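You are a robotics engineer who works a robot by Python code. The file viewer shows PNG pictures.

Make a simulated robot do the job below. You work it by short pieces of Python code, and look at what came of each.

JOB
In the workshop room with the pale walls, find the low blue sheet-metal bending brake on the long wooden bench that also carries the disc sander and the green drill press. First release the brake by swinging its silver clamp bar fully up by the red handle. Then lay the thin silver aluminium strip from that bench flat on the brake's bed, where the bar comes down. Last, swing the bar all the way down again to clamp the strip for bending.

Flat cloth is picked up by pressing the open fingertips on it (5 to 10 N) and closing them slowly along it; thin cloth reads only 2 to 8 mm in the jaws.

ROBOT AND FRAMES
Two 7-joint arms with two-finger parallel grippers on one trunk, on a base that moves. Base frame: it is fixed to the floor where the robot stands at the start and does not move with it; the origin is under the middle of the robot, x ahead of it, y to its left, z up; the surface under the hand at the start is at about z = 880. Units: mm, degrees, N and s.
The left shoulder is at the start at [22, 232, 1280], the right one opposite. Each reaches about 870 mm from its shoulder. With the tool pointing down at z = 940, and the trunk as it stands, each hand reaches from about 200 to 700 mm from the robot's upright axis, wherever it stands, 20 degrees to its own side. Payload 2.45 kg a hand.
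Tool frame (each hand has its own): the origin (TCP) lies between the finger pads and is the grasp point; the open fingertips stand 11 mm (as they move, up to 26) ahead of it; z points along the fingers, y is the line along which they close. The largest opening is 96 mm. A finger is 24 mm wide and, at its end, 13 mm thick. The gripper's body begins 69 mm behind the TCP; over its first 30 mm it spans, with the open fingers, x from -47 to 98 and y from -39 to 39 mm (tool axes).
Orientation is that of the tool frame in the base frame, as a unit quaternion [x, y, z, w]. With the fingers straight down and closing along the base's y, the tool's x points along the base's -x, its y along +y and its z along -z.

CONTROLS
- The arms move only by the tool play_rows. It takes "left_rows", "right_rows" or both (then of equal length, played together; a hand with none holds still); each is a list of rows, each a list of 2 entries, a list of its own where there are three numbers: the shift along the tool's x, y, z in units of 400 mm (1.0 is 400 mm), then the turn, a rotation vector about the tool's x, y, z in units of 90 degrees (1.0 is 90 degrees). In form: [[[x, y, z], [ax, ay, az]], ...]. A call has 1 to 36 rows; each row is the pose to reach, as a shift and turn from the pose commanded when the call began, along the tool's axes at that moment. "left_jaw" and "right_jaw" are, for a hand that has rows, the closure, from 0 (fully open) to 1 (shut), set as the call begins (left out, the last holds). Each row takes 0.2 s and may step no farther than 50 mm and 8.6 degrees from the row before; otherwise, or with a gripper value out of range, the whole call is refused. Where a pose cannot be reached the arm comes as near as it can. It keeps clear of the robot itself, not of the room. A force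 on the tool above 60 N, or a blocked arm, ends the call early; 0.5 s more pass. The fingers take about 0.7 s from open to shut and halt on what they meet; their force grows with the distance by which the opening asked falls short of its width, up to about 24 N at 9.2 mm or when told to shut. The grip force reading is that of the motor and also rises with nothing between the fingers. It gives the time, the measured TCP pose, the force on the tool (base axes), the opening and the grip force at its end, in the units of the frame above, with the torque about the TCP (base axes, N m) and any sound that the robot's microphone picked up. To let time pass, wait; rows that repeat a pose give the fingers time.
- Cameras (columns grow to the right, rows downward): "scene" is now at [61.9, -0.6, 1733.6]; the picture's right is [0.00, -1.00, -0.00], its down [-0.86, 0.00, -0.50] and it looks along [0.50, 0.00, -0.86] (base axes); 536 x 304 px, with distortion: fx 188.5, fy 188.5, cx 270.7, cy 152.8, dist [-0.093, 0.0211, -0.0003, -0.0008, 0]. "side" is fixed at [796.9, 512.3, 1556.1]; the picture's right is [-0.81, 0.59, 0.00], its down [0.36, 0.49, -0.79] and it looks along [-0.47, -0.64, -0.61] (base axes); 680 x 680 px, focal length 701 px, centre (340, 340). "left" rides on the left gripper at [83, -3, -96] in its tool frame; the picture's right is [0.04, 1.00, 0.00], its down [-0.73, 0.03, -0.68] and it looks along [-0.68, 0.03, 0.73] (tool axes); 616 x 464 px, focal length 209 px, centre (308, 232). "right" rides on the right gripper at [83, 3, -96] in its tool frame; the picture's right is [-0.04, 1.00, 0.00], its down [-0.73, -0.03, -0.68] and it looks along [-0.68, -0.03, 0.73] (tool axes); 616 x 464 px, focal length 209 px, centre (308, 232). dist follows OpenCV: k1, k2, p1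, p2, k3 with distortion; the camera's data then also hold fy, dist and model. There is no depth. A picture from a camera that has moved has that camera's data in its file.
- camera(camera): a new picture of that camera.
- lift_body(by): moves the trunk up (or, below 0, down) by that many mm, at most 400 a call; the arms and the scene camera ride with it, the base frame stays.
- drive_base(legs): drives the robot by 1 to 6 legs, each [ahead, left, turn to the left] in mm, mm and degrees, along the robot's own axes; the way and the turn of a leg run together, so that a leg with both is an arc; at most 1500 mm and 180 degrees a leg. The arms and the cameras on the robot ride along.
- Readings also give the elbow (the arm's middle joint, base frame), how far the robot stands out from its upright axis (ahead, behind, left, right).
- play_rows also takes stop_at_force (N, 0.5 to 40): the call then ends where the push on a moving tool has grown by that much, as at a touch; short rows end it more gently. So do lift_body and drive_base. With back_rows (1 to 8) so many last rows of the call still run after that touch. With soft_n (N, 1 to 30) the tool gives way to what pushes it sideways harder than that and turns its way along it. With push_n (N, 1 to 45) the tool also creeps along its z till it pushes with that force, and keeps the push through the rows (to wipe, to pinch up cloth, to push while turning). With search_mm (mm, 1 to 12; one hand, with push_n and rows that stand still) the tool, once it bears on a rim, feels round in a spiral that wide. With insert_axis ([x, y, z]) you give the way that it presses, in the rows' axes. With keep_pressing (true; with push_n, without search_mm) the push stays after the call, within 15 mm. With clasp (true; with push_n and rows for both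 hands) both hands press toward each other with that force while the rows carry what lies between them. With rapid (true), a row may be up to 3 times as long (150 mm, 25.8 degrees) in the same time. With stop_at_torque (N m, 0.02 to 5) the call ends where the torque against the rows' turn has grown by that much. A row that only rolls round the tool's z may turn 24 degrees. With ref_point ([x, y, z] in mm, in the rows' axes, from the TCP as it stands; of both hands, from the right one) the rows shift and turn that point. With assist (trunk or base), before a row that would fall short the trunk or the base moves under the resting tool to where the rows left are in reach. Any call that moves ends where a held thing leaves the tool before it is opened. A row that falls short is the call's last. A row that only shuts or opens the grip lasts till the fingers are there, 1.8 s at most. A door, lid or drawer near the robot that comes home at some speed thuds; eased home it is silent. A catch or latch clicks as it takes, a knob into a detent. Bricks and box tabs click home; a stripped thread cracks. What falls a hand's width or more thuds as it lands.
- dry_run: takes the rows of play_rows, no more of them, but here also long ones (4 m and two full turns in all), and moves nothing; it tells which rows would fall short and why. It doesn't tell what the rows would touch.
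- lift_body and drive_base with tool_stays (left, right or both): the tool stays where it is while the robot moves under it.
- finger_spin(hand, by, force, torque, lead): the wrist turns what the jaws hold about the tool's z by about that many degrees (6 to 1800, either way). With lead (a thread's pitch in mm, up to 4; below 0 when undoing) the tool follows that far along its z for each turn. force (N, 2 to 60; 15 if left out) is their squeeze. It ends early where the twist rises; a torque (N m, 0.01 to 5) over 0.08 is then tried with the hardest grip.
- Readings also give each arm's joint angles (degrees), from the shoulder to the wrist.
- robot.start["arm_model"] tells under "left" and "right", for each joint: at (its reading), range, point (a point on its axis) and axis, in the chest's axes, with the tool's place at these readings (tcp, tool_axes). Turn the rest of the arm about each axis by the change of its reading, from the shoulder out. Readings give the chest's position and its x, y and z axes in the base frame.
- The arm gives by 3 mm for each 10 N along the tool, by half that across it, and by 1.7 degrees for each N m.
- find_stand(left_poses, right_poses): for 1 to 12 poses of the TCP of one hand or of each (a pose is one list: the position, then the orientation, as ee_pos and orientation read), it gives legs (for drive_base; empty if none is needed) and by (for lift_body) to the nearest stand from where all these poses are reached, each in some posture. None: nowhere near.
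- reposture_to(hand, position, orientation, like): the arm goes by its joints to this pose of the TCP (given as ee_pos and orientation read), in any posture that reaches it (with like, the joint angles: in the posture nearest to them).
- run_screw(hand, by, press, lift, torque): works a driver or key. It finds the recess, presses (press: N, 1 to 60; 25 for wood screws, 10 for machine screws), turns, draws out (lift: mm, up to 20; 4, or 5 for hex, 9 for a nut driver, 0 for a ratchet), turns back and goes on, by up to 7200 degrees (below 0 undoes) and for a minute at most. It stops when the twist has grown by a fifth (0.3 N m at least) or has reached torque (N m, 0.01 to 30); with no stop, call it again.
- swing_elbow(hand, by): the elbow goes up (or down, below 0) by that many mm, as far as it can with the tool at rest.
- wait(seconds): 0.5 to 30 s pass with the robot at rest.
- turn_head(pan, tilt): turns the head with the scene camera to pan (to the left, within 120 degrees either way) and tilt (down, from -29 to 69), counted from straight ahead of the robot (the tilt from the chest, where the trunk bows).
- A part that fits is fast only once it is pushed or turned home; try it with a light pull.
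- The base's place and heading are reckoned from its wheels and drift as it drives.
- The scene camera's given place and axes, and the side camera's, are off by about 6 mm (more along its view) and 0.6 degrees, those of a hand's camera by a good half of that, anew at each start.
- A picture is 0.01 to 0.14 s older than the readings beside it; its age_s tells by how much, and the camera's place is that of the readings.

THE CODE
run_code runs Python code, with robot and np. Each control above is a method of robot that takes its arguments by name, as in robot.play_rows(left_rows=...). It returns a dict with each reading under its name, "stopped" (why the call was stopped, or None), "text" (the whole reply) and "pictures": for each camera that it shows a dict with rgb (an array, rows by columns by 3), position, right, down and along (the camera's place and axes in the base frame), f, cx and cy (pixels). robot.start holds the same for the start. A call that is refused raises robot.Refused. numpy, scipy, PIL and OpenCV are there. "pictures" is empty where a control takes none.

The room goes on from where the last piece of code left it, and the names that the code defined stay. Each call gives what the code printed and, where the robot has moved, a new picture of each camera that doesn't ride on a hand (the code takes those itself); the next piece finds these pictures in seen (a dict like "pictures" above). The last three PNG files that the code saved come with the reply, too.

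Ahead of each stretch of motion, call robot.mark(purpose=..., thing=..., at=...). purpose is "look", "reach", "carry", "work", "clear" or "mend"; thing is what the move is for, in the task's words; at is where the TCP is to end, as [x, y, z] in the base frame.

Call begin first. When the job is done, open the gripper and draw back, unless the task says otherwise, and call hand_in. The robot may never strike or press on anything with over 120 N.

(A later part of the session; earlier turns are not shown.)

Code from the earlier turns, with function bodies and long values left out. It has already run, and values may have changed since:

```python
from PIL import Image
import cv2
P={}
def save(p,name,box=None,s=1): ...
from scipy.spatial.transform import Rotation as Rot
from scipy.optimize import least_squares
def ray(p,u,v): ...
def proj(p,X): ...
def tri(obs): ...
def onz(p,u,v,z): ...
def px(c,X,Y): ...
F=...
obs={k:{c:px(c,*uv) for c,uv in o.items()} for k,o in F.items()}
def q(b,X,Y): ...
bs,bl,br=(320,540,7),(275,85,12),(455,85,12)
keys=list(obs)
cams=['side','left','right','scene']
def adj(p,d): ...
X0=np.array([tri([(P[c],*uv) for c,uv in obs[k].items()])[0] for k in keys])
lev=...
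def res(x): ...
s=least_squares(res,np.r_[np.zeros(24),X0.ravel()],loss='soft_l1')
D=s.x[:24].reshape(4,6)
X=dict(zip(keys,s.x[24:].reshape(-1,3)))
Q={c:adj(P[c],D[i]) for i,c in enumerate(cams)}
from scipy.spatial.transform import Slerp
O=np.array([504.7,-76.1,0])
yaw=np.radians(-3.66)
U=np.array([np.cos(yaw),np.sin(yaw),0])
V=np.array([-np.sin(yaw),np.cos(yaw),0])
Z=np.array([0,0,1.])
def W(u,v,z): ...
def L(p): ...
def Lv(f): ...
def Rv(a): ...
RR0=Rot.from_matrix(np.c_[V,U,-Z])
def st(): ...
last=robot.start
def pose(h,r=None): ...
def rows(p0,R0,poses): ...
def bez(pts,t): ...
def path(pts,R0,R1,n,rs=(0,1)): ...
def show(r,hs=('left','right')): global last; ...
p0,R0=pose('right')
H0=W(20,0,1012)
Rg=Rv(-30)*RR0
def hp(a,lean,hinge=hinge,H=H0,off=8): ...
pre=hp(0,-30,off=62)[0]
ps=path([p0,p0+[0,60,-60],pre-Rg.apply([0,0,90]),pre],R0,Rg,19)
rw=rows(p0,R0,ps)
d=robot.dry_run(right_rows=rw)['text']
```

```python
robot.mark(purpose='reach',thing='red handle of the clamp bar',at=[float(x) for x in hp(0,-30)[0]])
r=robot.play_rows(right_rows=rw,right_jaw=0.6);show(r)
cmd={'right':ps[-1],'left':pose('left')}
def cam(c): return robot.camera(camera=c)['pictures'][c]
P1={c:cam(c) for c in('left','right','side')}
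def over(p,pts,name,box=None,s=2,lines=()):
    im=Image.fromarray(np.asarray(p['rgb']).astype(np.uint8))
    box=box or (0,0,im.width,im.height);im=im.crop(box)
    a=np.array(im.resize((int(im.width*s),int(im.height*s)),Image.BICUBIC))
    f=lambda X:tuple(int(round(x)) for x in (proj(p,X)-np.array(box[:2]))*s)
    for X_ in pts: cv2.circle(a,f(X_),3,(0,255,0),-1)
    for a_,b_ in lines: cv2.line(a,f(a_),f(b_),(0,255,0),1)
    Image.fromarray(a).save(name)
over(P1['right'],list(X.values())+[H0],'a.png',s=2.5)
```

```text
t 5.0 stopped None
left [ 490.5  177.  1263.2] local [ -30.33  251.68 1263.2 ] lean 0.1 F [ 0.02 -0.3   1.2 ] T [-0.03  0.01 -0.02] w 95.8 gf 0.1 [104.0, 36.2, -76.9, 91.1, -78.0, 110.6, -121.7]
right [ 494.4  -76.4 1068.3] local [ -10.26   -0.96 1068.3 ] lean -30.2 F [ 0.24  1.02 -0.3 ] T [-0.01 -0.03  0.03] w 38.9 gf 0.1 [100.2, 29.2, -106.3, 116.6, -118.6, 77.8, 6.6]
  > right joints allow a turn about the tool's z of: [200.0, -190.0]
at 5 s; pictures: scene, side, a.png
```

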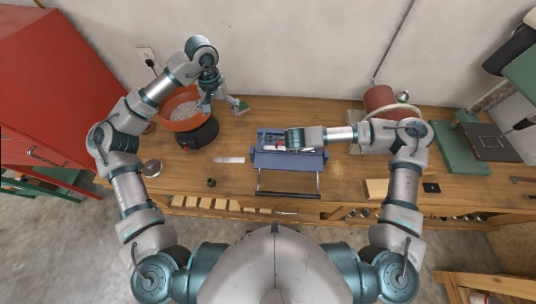

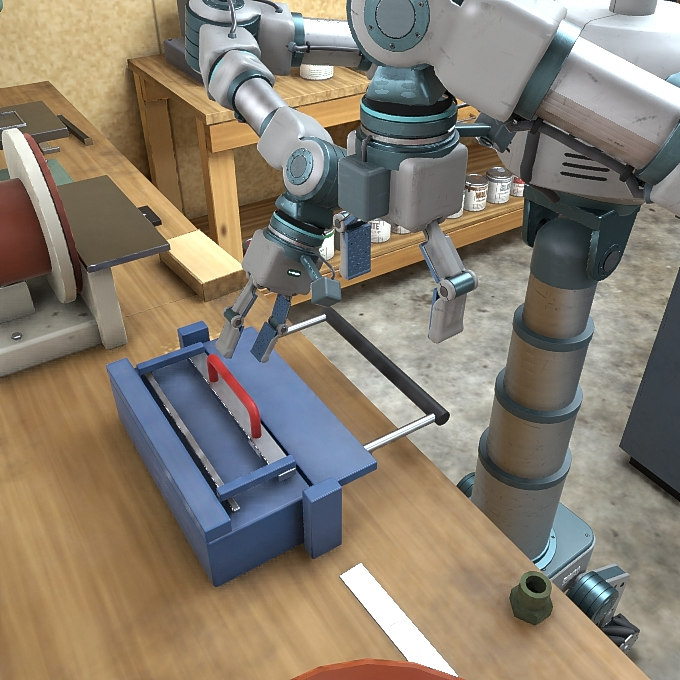

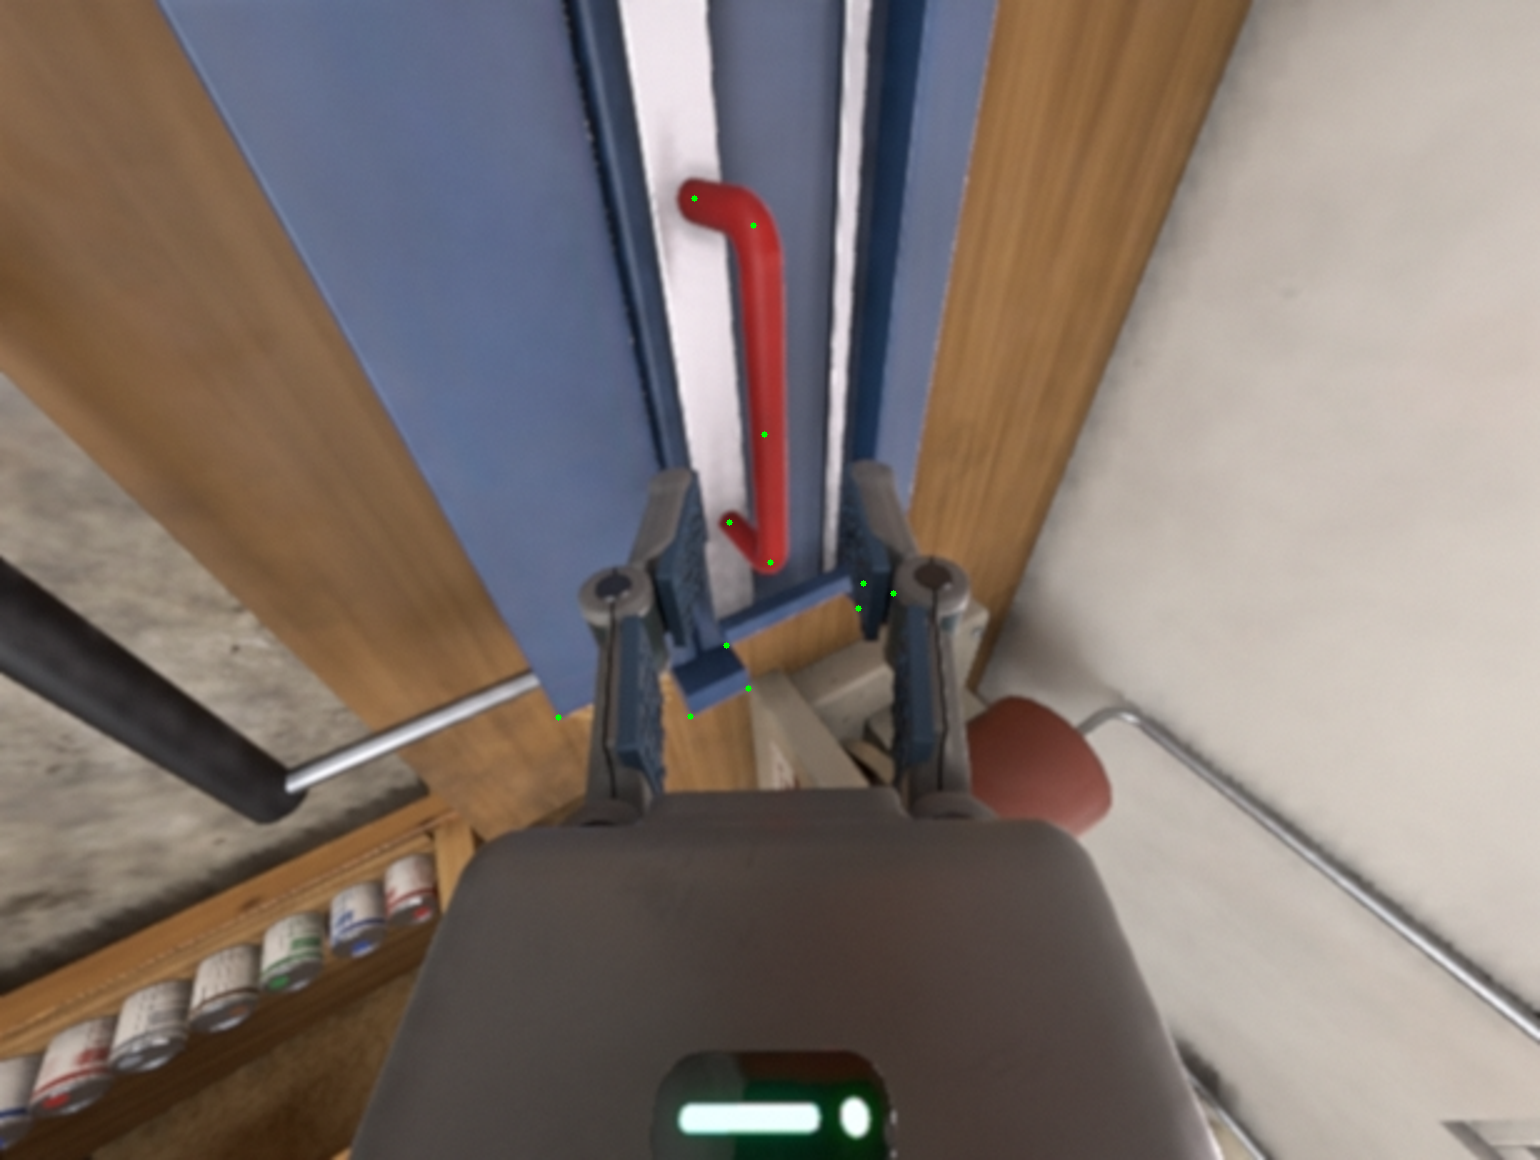

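```python
r=robot.camera(camera='side');print(r['text'][:900])
H0=W(20,0,1013.5)
tp,tR=hp(0,-30,H=H0)
p0,R0=cmd['right']
ps=path([p0,tp],R0,tR,6)
r=robot.play_rows(right_rows=rows(p0,R0,ps));show(r,['right']);cmd['right']=ps[-1]
if not r['stopped']:
    r=robot.play_rows(right_rows=[[[0,0,0],[0,0,0]]],right_jaw=0.93);show(r,['right'])
P1={c:cam(c) for c in('left','right','side')}
over(P1['right'],[H0],'a.png',s=2)
save(P1['left'],'b.png',(0,10,300,210),4)
```

```text
taken
t 6.6 stopped None
right [ 521.1  -78.4 1022.4] local [  16.51   -1.25 1022.4 ] lean -30.0 F [ 0.18  0.31 -0.3 ] T [-0.05 -0.02  0.01] w 38.9 gf 0.0 [95.2, 27.7, -108.6, 109.9, -123.3, 73.4, 4.6]
  > right joints allow a turn about the tool's z of: [210.0, -190.0]
t 7.8 stopped None
right [ 518.8  -79.5 1020.7] local [  14.29   -2.49 1020.7 ] lean -30.0 F [-5.34 -1.14  0.2 ] T [ 0.16  0.04 -0.15] w 10.9 gf 11.0 [95.0, 27.8, -108.6, 110.1, -123.5, 73.4, 5.1]
  > right joints allow a turn about the tool's z of: [210.0, -190.0]
at 8 s; pictures: scene, side, a.png, b.png
```

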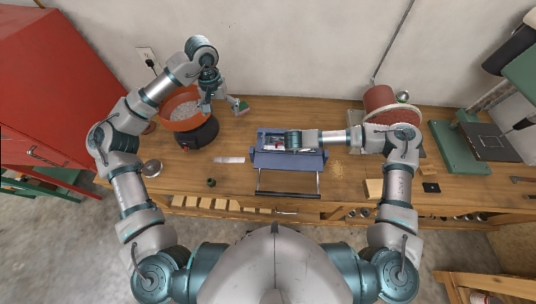

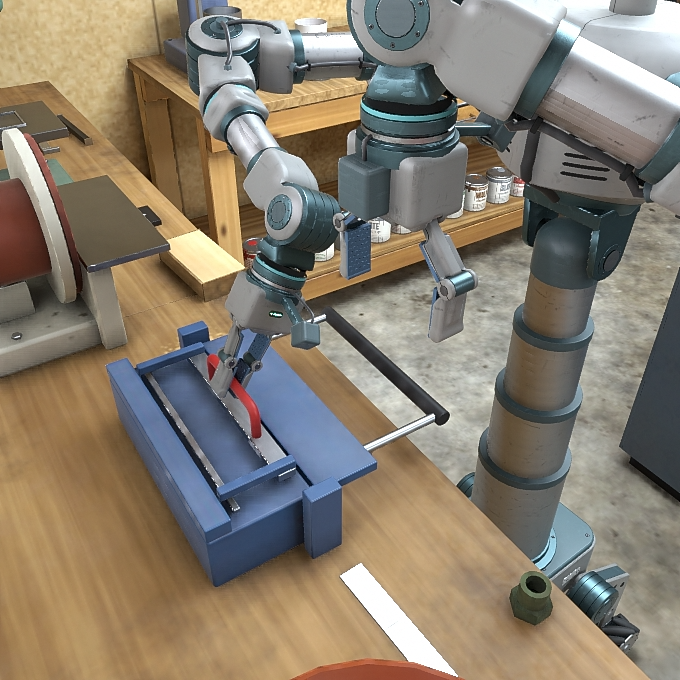

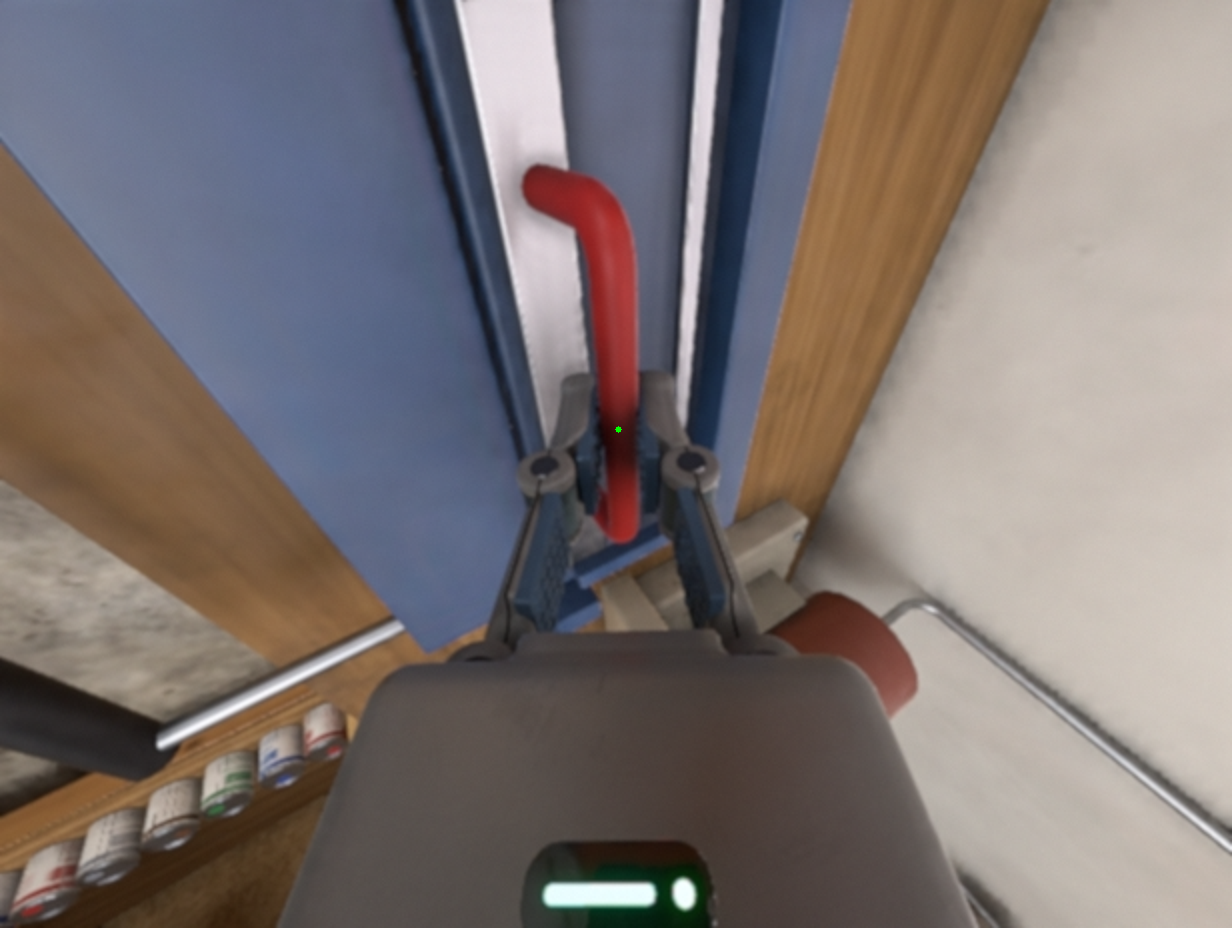

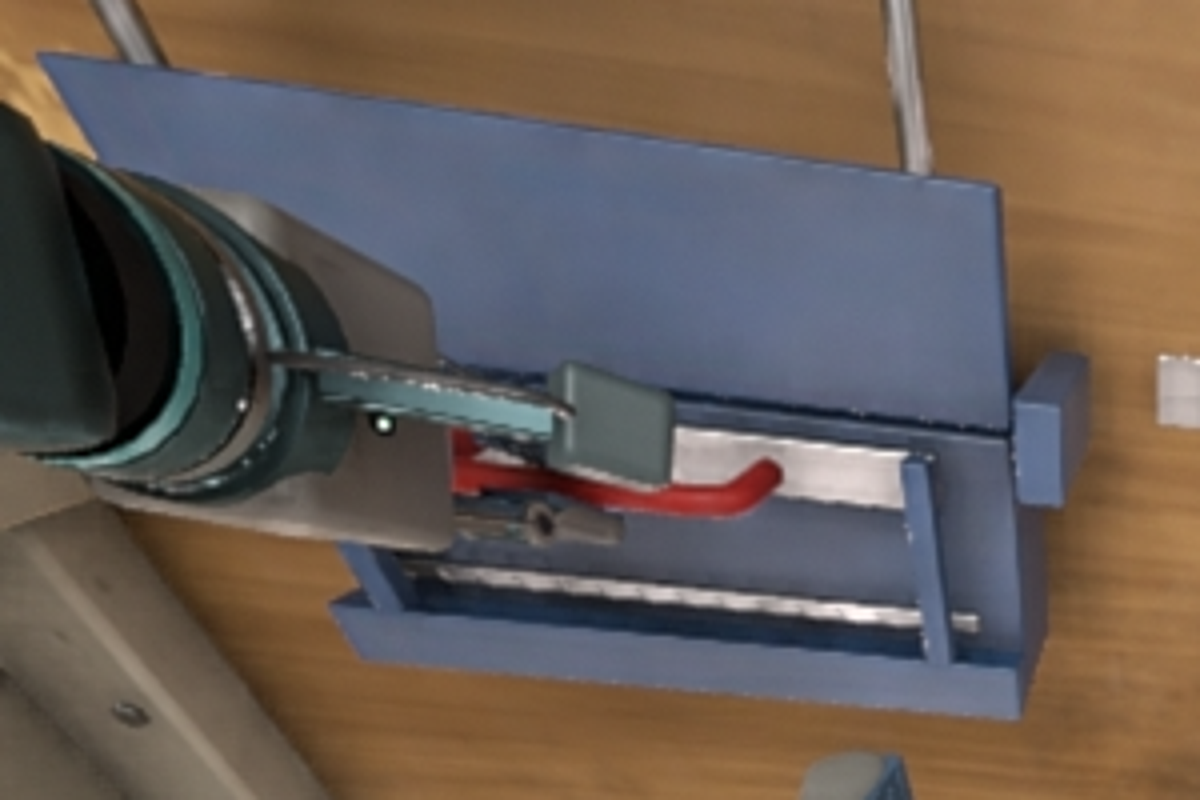

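```python
H0=W(18.3,-1,1013.5);hinge=W(97,-1,977)
def lean_of(a): return min(-30+a*.42,3)
def hp(a,off=8,lean=None):
    R=Rv(lean_of(a) if lean is None else lean)*RR0
    return hinge+Rv(a).apply(H0-hinge)-R.apply([0,0,off]),R
p0,R0=cmd['right']
ps=[hp(a) for a in np.linspace(3,45,15)]
robot.mark(purpose='work',thing='swing the clamp bar fully up by the red handle',at=[float(x) for x in hp(80)[0]])
r=robot.play_rows(right_rows=rows(p0,R0,ps),right_jaw=1.0,stop_at_force=25);show(r,['right'])
if not r['stopped']: cmd['right']=ps[-1]
print('cmd',L(ps[-1][0]))
P2={c:cam(c) for c in('left','right','side')}
def rot(p,a): return hinge+Rv(a).apply(p-hinge)
mov=['hfootL','hfootR','armL_front_out','armR_front_out','armL_rear_out','armR_rear_out','h_L','h_R']
over(adj(P2['side'],D[0]),[rot(X[k],45) for k in mov],'a.png',(90,280,390,580),4)
over(P2['right'],[rot(X[k],45) for k in mov],'b.png',s=2)
over(adj(P2['left'],D[1]),[rot(X[k],45) for k in mov],'c.png',(0,10,300,210),4)
```

```text
t 9.3 stopped stopped in row 5 (right hand): the force on the tool changed by as much as was asked; the commanded pose now lies on the row's line, as far along as the tool got
right [ 520.5  -78.4 1023.8] local [  15.91   -1.29 1023.8 ] lean -25.8 F [3.45 0.82 4.4 ] T [ 0.09 -0.05 -0.09] w 10.9 gf 23.4 [95.3, 27.9, -107.1, 107.8, -117.4, 73.2, 0.9]
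  > right joints allow a turn about the tool's z of: [210.0, -180.0]
  > stopped in row 5 (right hand): the force on the tool changed by as much as was asked; the commanded pose now lies on the row's line, as far along as the tool got
cmd [  65.62   -1.   1066.31]
at 9 s; pictures: scene, side, a.png, b.png, c.png
```

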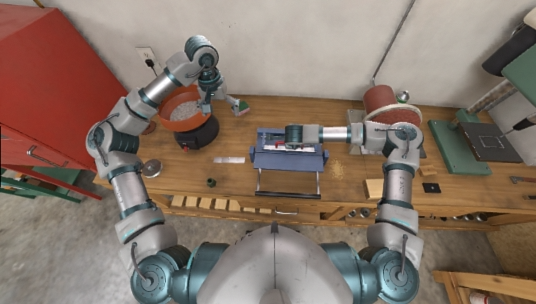

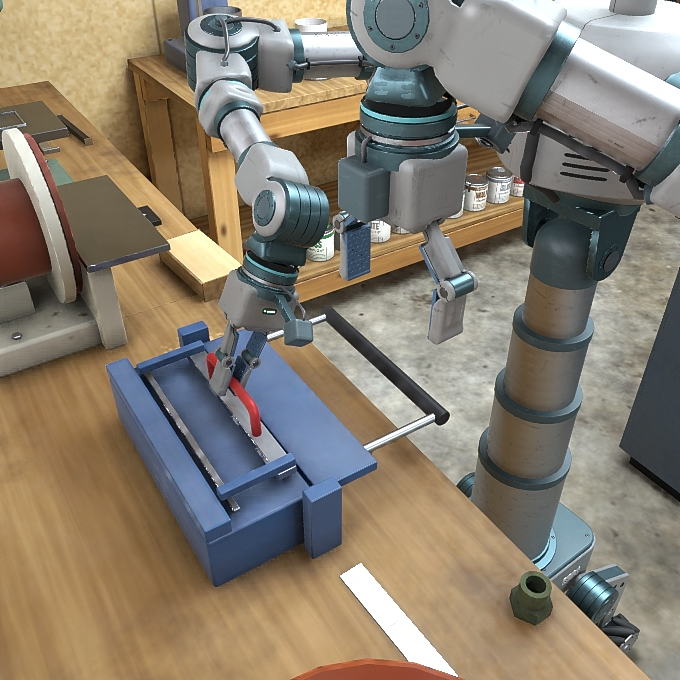

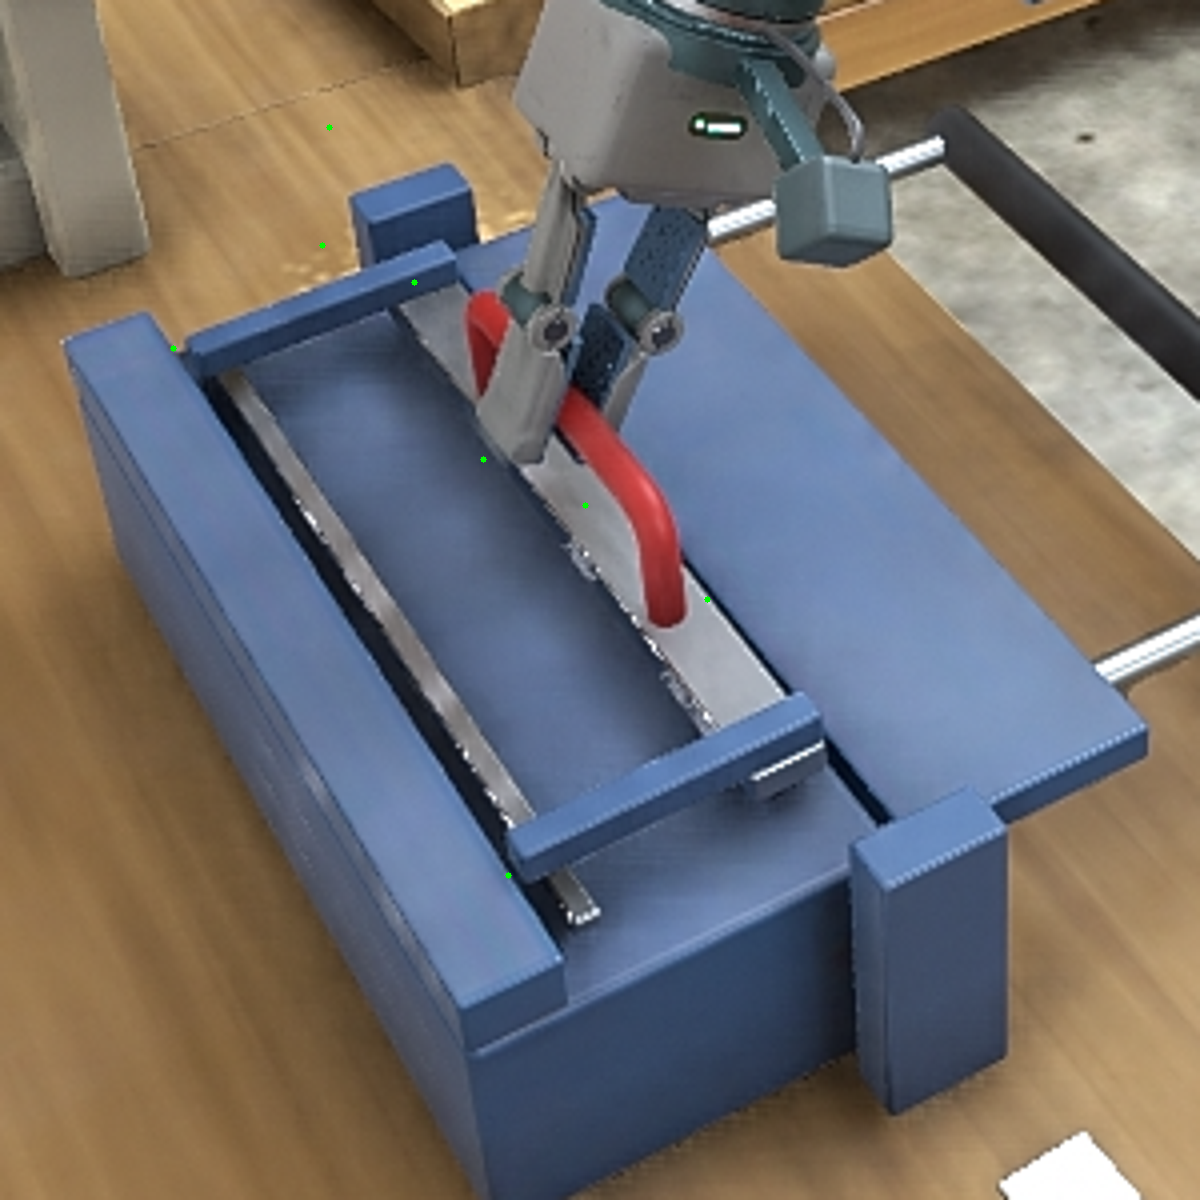

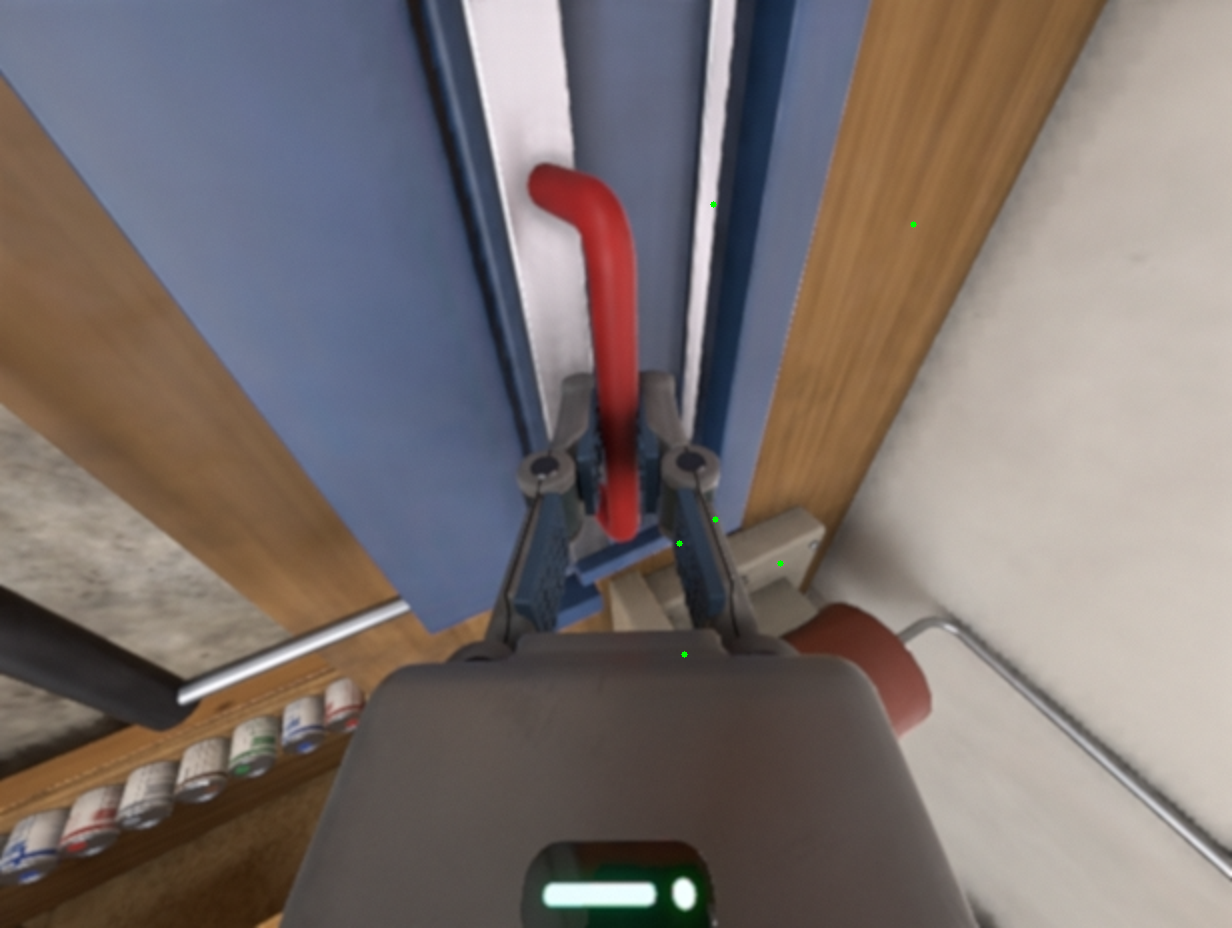

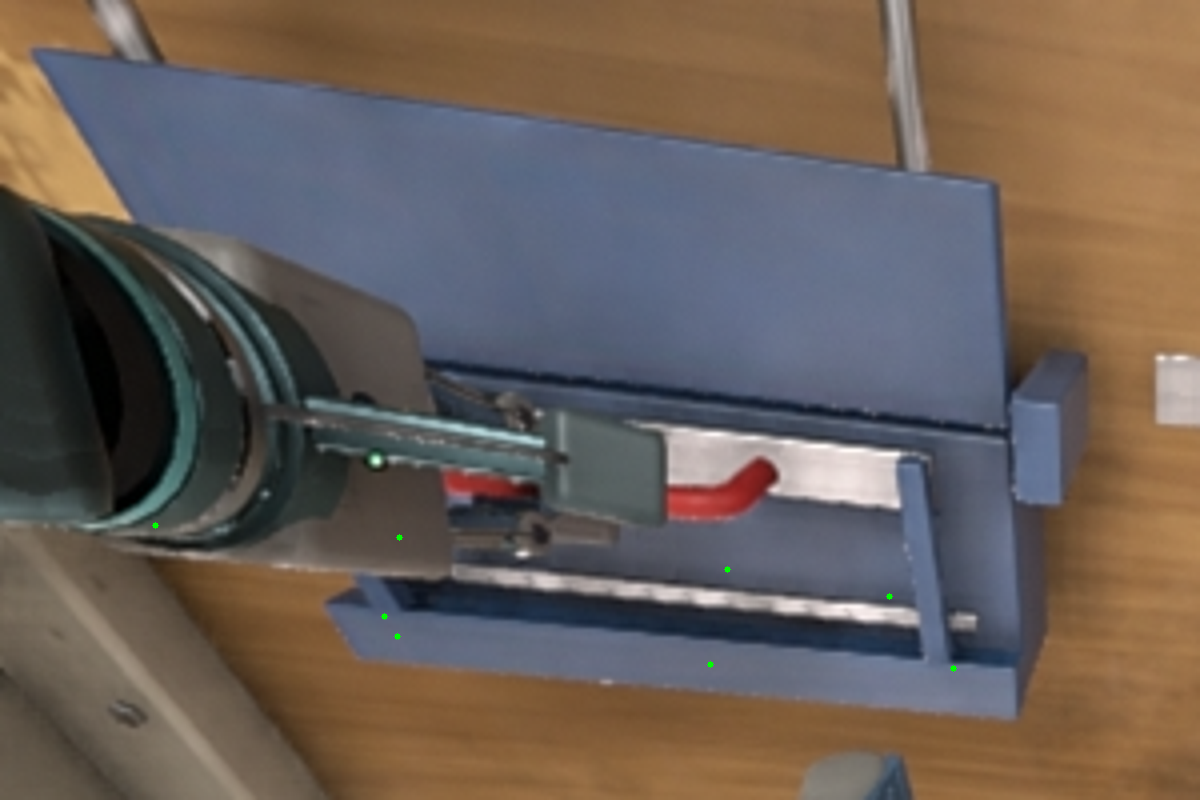

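```python
def est_cmd(h,r,k=.25):
    p,R=pose(h,r);return p-k*np.array(r[h+'_wrist_force']),R
p0,R0=est_cmd('right',last)
def lean_of(a): return min(-26.5+a*.37,3)
ps=[hp(a) for a in np.linspace(4,40,16)]
r=robot.play_rows(right_rows=rows(p0,R0,ps),stop_at_force=40);show(r,['right'])
if not r['stopped']: cmd['right']=ps[-1]
print('cmd',L(ps[-1][0]))
def ang(r):
    p,R=pose('right',r);h=L(p+R.apply([0,0,8]))-L(hinge);h0=L(H0)-L(hinge)
    return np.degrees(np.arctan2(h[2],-h[0])-np.arctan2(h0[2],-h0[0])),np.hypot(h[0],h[2]),np.hypot(h0[0],h0[2])
def look():
    global P2
    a=ang(last);print(a);a=a[0]
    P2={c:cam(c) for c in('left','right','side')}
    over(adj(P2['side'],D[0]),[rot(X[k],a) for k in mov],'a.png',(90,280,390,580),4)
    over(P2['right'],[rot(X[k],a) for k in mov],'b.png',s=2)
look()
```

```text
t 12.7 stopped stopped in row 14 (right hand): the force on the tool changed by as much as was asked; the commanded pose now lies on the row's line, as far along as the tool got
right [ 534.7  -78.7 1055.1] local [  30.1    -0.68 1055.1 ] lean -12.8 F [-6.12 -1.39  8.9 ] T [-0.02  0.1  -0.21] w 11.6 gf 24.2 [96.5, 26.1, -101.7, 95.2, -97.9, 76.7, -15.4]
  > right joints allow a turn about the tool's z of: [190.0, -150.0]
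  > stopped in row 14 (right hand): the force on the tool changed by as much as was asked; the commanded pose now lies on the row's line, as far along as the tool got
cmd [  58.55   -1.   1063.38]
(np.float64(22.31037122076411), np.float64(95.82481521559447), np.float64(86.75217576522218))
at 13 s; pictures: scene, side, a.png, b.png
```

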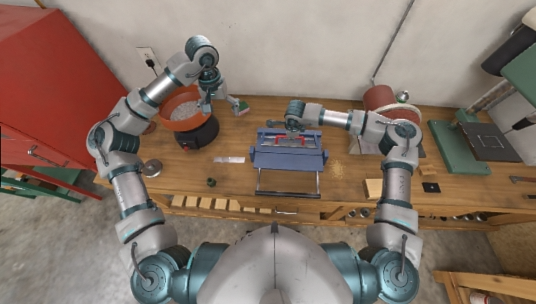

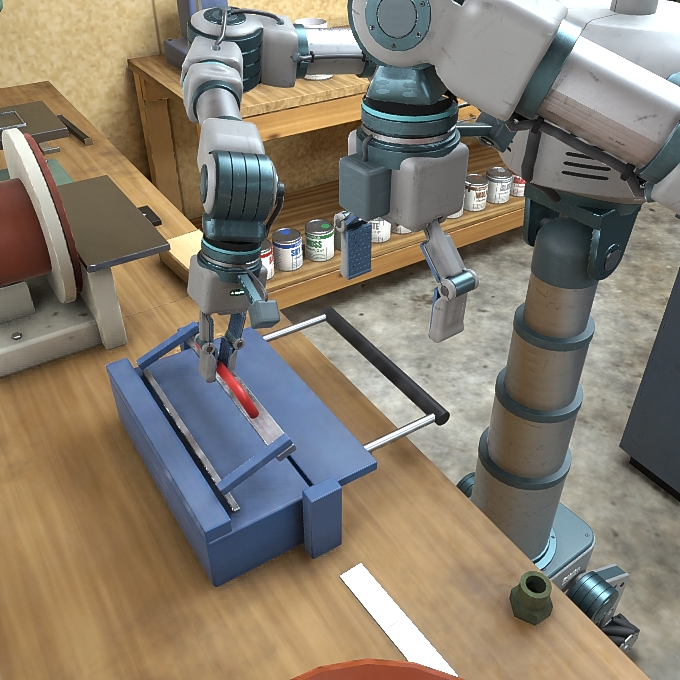

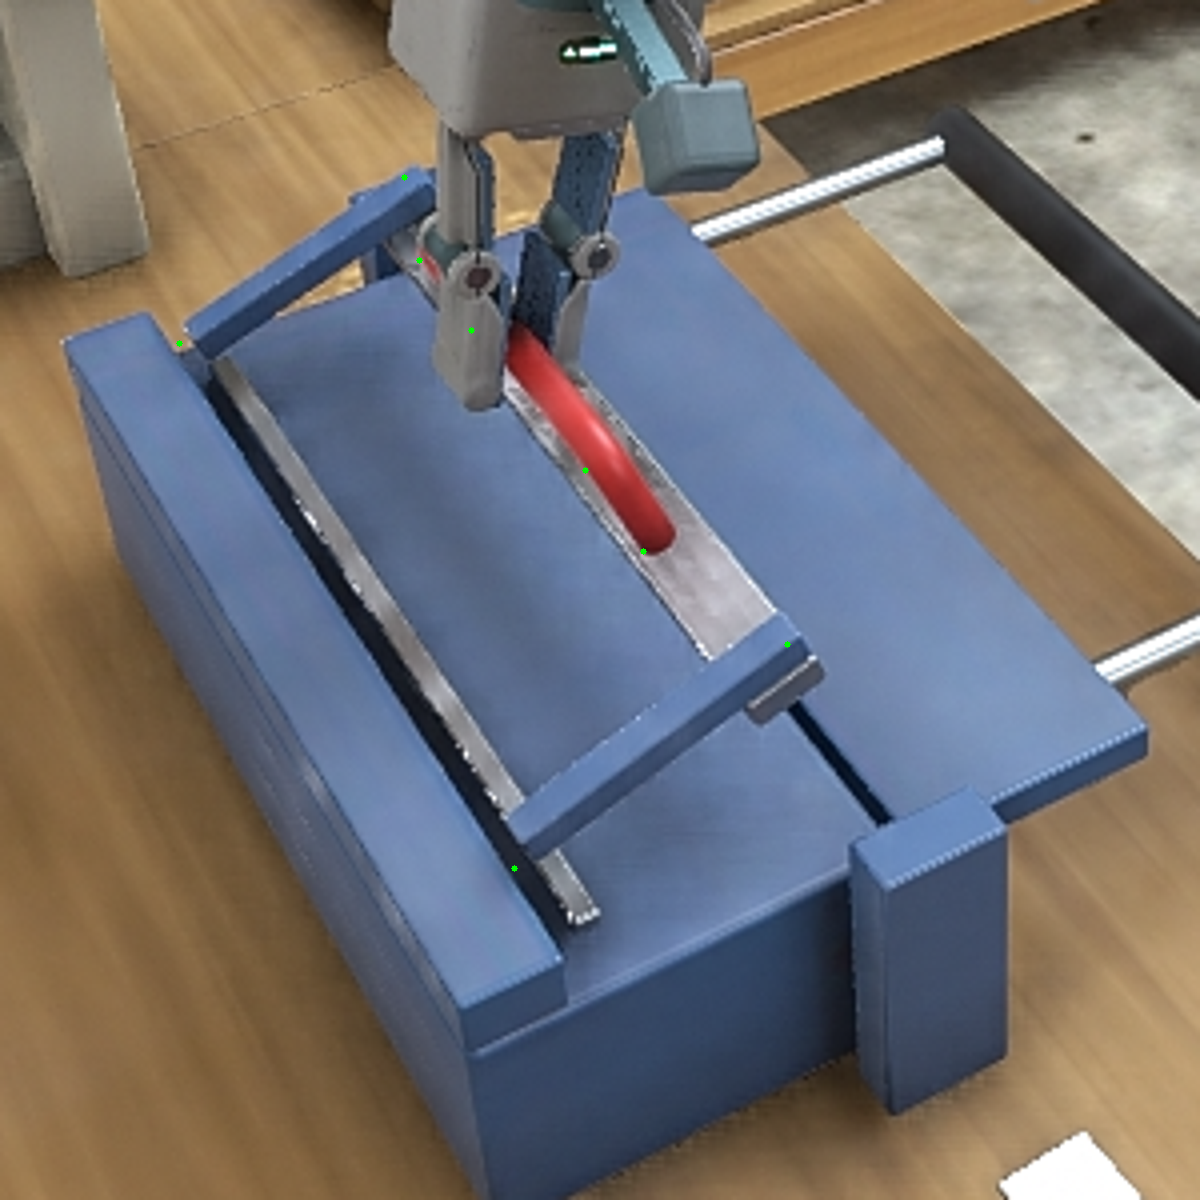

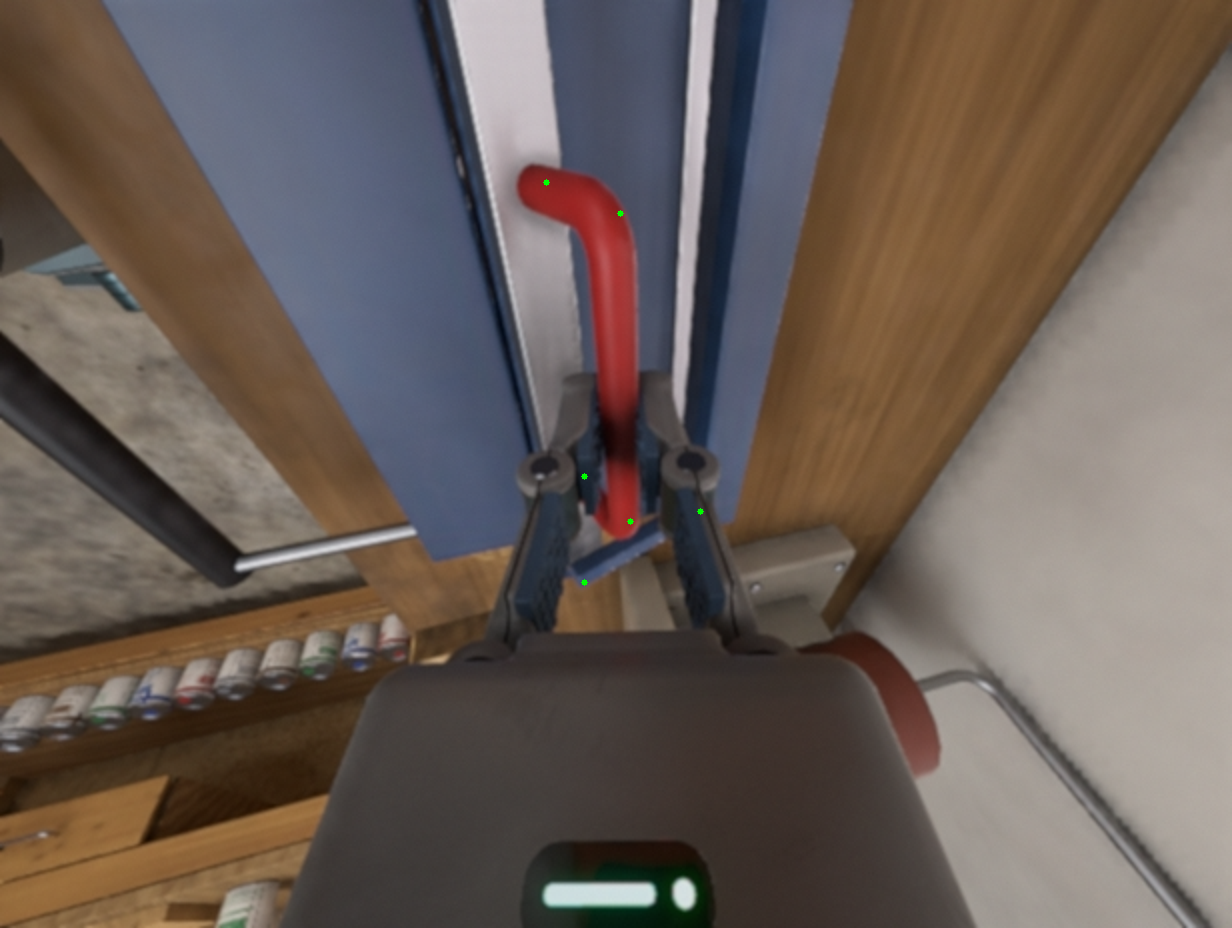

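```python
def onv(p,uv,v):
    o,d=ray(p,*uv);return o+d*(v-L(o)[1])/(d@V)
now={'armL_rear_out':(527,838),'armL_front_out':(800,635),'armR_rear_out':(185,329),'armR_front_out':(413,167),'hfootL':(655,537)}
A_=[];B_=[]
for k,uv in now.items():
    v=L(X[k])[1]
    a=L(onv(Q['side'],obs[k]['side'],v));b=L(onv(Q['side'],q((90,280,4),*uv),v));print(k,a,b)
    A_.append(a[[0,2]]);B_.append(b[[0,2]])
p,R=pose('right');A_.append([18.3,1013.8]);B_.append(L(p+R.apply([0,0,8]))[[0,2]]);print(B_[-1])
A_=np.array(A_);B_=np.array(B_)
def r2(a): a=np.radians(a);return np.array([[np.cos(a),np.sin(a)],[-np.sin(a),np.cos(a)]])
s=least_squares(lambda x:((A_-x[:2])@r2(x[2]).T+x[:2]-B_).ravel(),[110,970,18]);print(s.x,s.fun)
a=Image.fromarray(P['side']['rgb']).crop((200,425,310,545)).resize((770,840),Image.BICUBIC)
b=Image.fromarray(P2['side']['rgb']).crop((200,425,310,545)).resize((770,840),Image.BICUBIC)
Image.fromarray(np.hstack([a,b])).save('a.png')
```

```text
armL_rear_out [ 97.49 129.26 983.32] [ 95.13 129.26 991.26]
armL_front_out [  5.97 127.81 983.51] [  11.01  127.81 1018.51]
armR_rear_out [  96.3  -129.51  982.99] [  96.13 -129.51  987.5 ]
armR_front_out [   7.33 -128.88  984.45] [  12.51 -128.88 1019.74]
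hfootL [ 20.81  60.19 972.69] [  21.09   60.19 1006.4 ]
[  31.88 1047.3 ]
[115.44 988.86  19.53] [ 1.55 -1.62 -0.53  1.9  -0.69  2.22 -0.43  1.11 -0.24 -1.14  0.34 -2.46]
at 13 s; pictures: a.png
```

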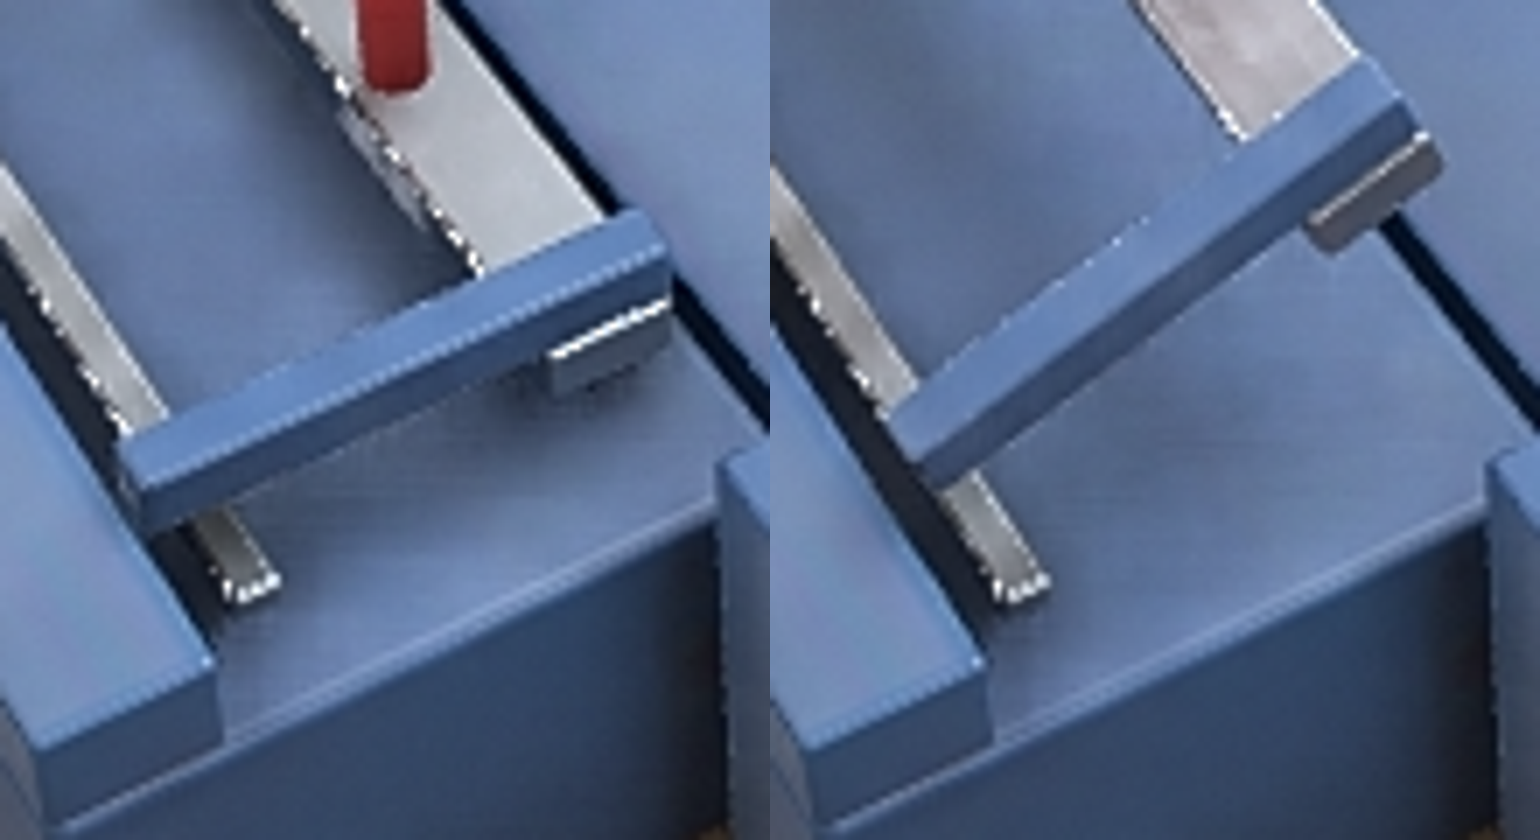

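```python
bb=(200,425,7)
A2=[L(onv(Q['side'],q(bb,*uv),129))[[0,2]] for uv in[(145,488),(669,235),(671,300),(551,358)]]+[A_[-1]]
B2=[L(onv(Q['side'],q(bb,*uv),129))[[0,2]] for uv in[(147,460),(628,95),(657,135),(542,227)]]+[B_[-1]]
A2=np.array(A2);B2=np.array(B2)
s=least_squares(lambda x:((A2-x[:2])@r2(x[2]).T+x[:2]-B2).ravel(),[110,970,18]);print(s.x,s.fun)
H0=W(18.3,-1,1013.8);hinge=W(115.5,-1,994)
for hz in (987,990,994):
    hinge=W(115.5,-1,hz);print(hz,ang(last))
hinge=W(115.5,-1,991)
def lean_of(a): return min(-12.8+(a-20)*.35,2)
p0,R0=est_cmd('right',last)
print(robot.dry_run(right_rows=rows(p0,R0,[hp(a) for a in range(30,111,10)]))['text'])
```

```text
[115.1  988.68  19.43] [ 0.48  0.61 -0.12  2.3  -0.13 -0.52 -0.51  0.34  0.28 -2.74]
987 (np.float64(20.38226093256152), np.float64(103.09218191329073), np.float64(100.82698051612965))
990 (np.float64(20.662844630332387), np.float64(101.36665147714046), np.float64(100.07137452838344))
994 (np.float64(21.000632601230357), np.float64(99.16046647605137), np.float64(99.19616928087491))
right hand would fall short: row 9 (row 9: the arm is stretched; short by 10.0 mm and 0.0 degrees; no clear posture reaches the last pose from here; it does with the base 100.0 mm ahead and 0.0 to the left; it does with the tool turned by [20.0, -22.0, 0.0] degrees about the base axes; with assist the robot looks for a place from which the rows are in reach)
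at 13 s; pictures: scene, side
```

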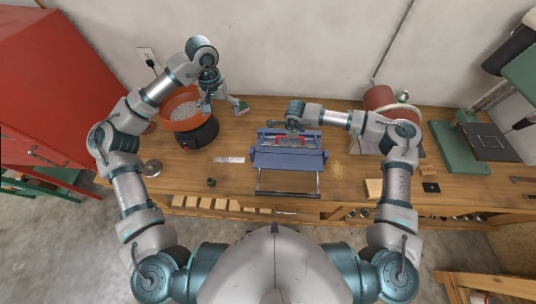

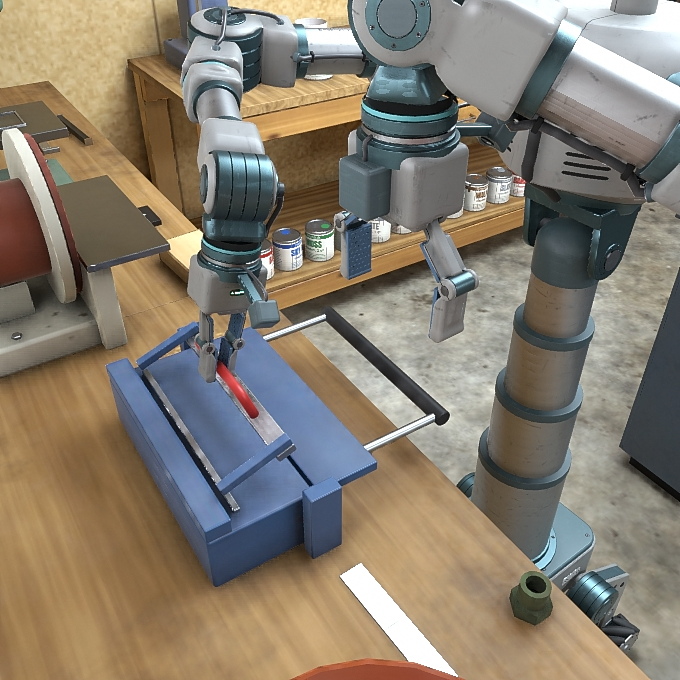

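```python
hinge=W(115.5,-1,990.5)
ps=[hp(a) for a in np.linspace(23,60,14)]
robot.mark(purpose='work',thing='swing the clamp bar fully up by the red handle',at=[float(x) for x in hp(80)[0]])
r=robot.play_rows(right_rows=rows(p0,R0,ps),stop_at_force=25);show(r,['right'])
if not r['stopped']: cmd['right']=ps[-1]
print('cmd',L(ps[-1][0]))
look()
```

```text
t 14.1 stopped stopped in row 4 (right hand): the force on the tool changed by as much as was asked; the commanded pose now lies on the row's line, as far along as the tool got
right [ 535.3  -79.  1055.8] local [  30.72   -0.94 1055.8 ] lean -10.6 F [-2.4  -0.15  2.7 ] T [ 0.01  0.1  -0.28] w 11.6 gf 24.1 [96.3, 25.7, -101.1, 93.7, -95.6, 77.8, -17.1]
  > right joints allow a turn about the tool's z of: [190.0, -150.0]
  > stopped in row 4 (right hand): the force on the tool changed by as much as was asked; the commanded pose now lies on the row's line, as far along as the tool got
cmd [  87.25   -1.   1094.33]
(np.float64(21.102727103493034), np.float64(101.19068813009761), np.float64(99.95363925340583))
at 14 s; pictures: scene, side, a.png, b.png
```

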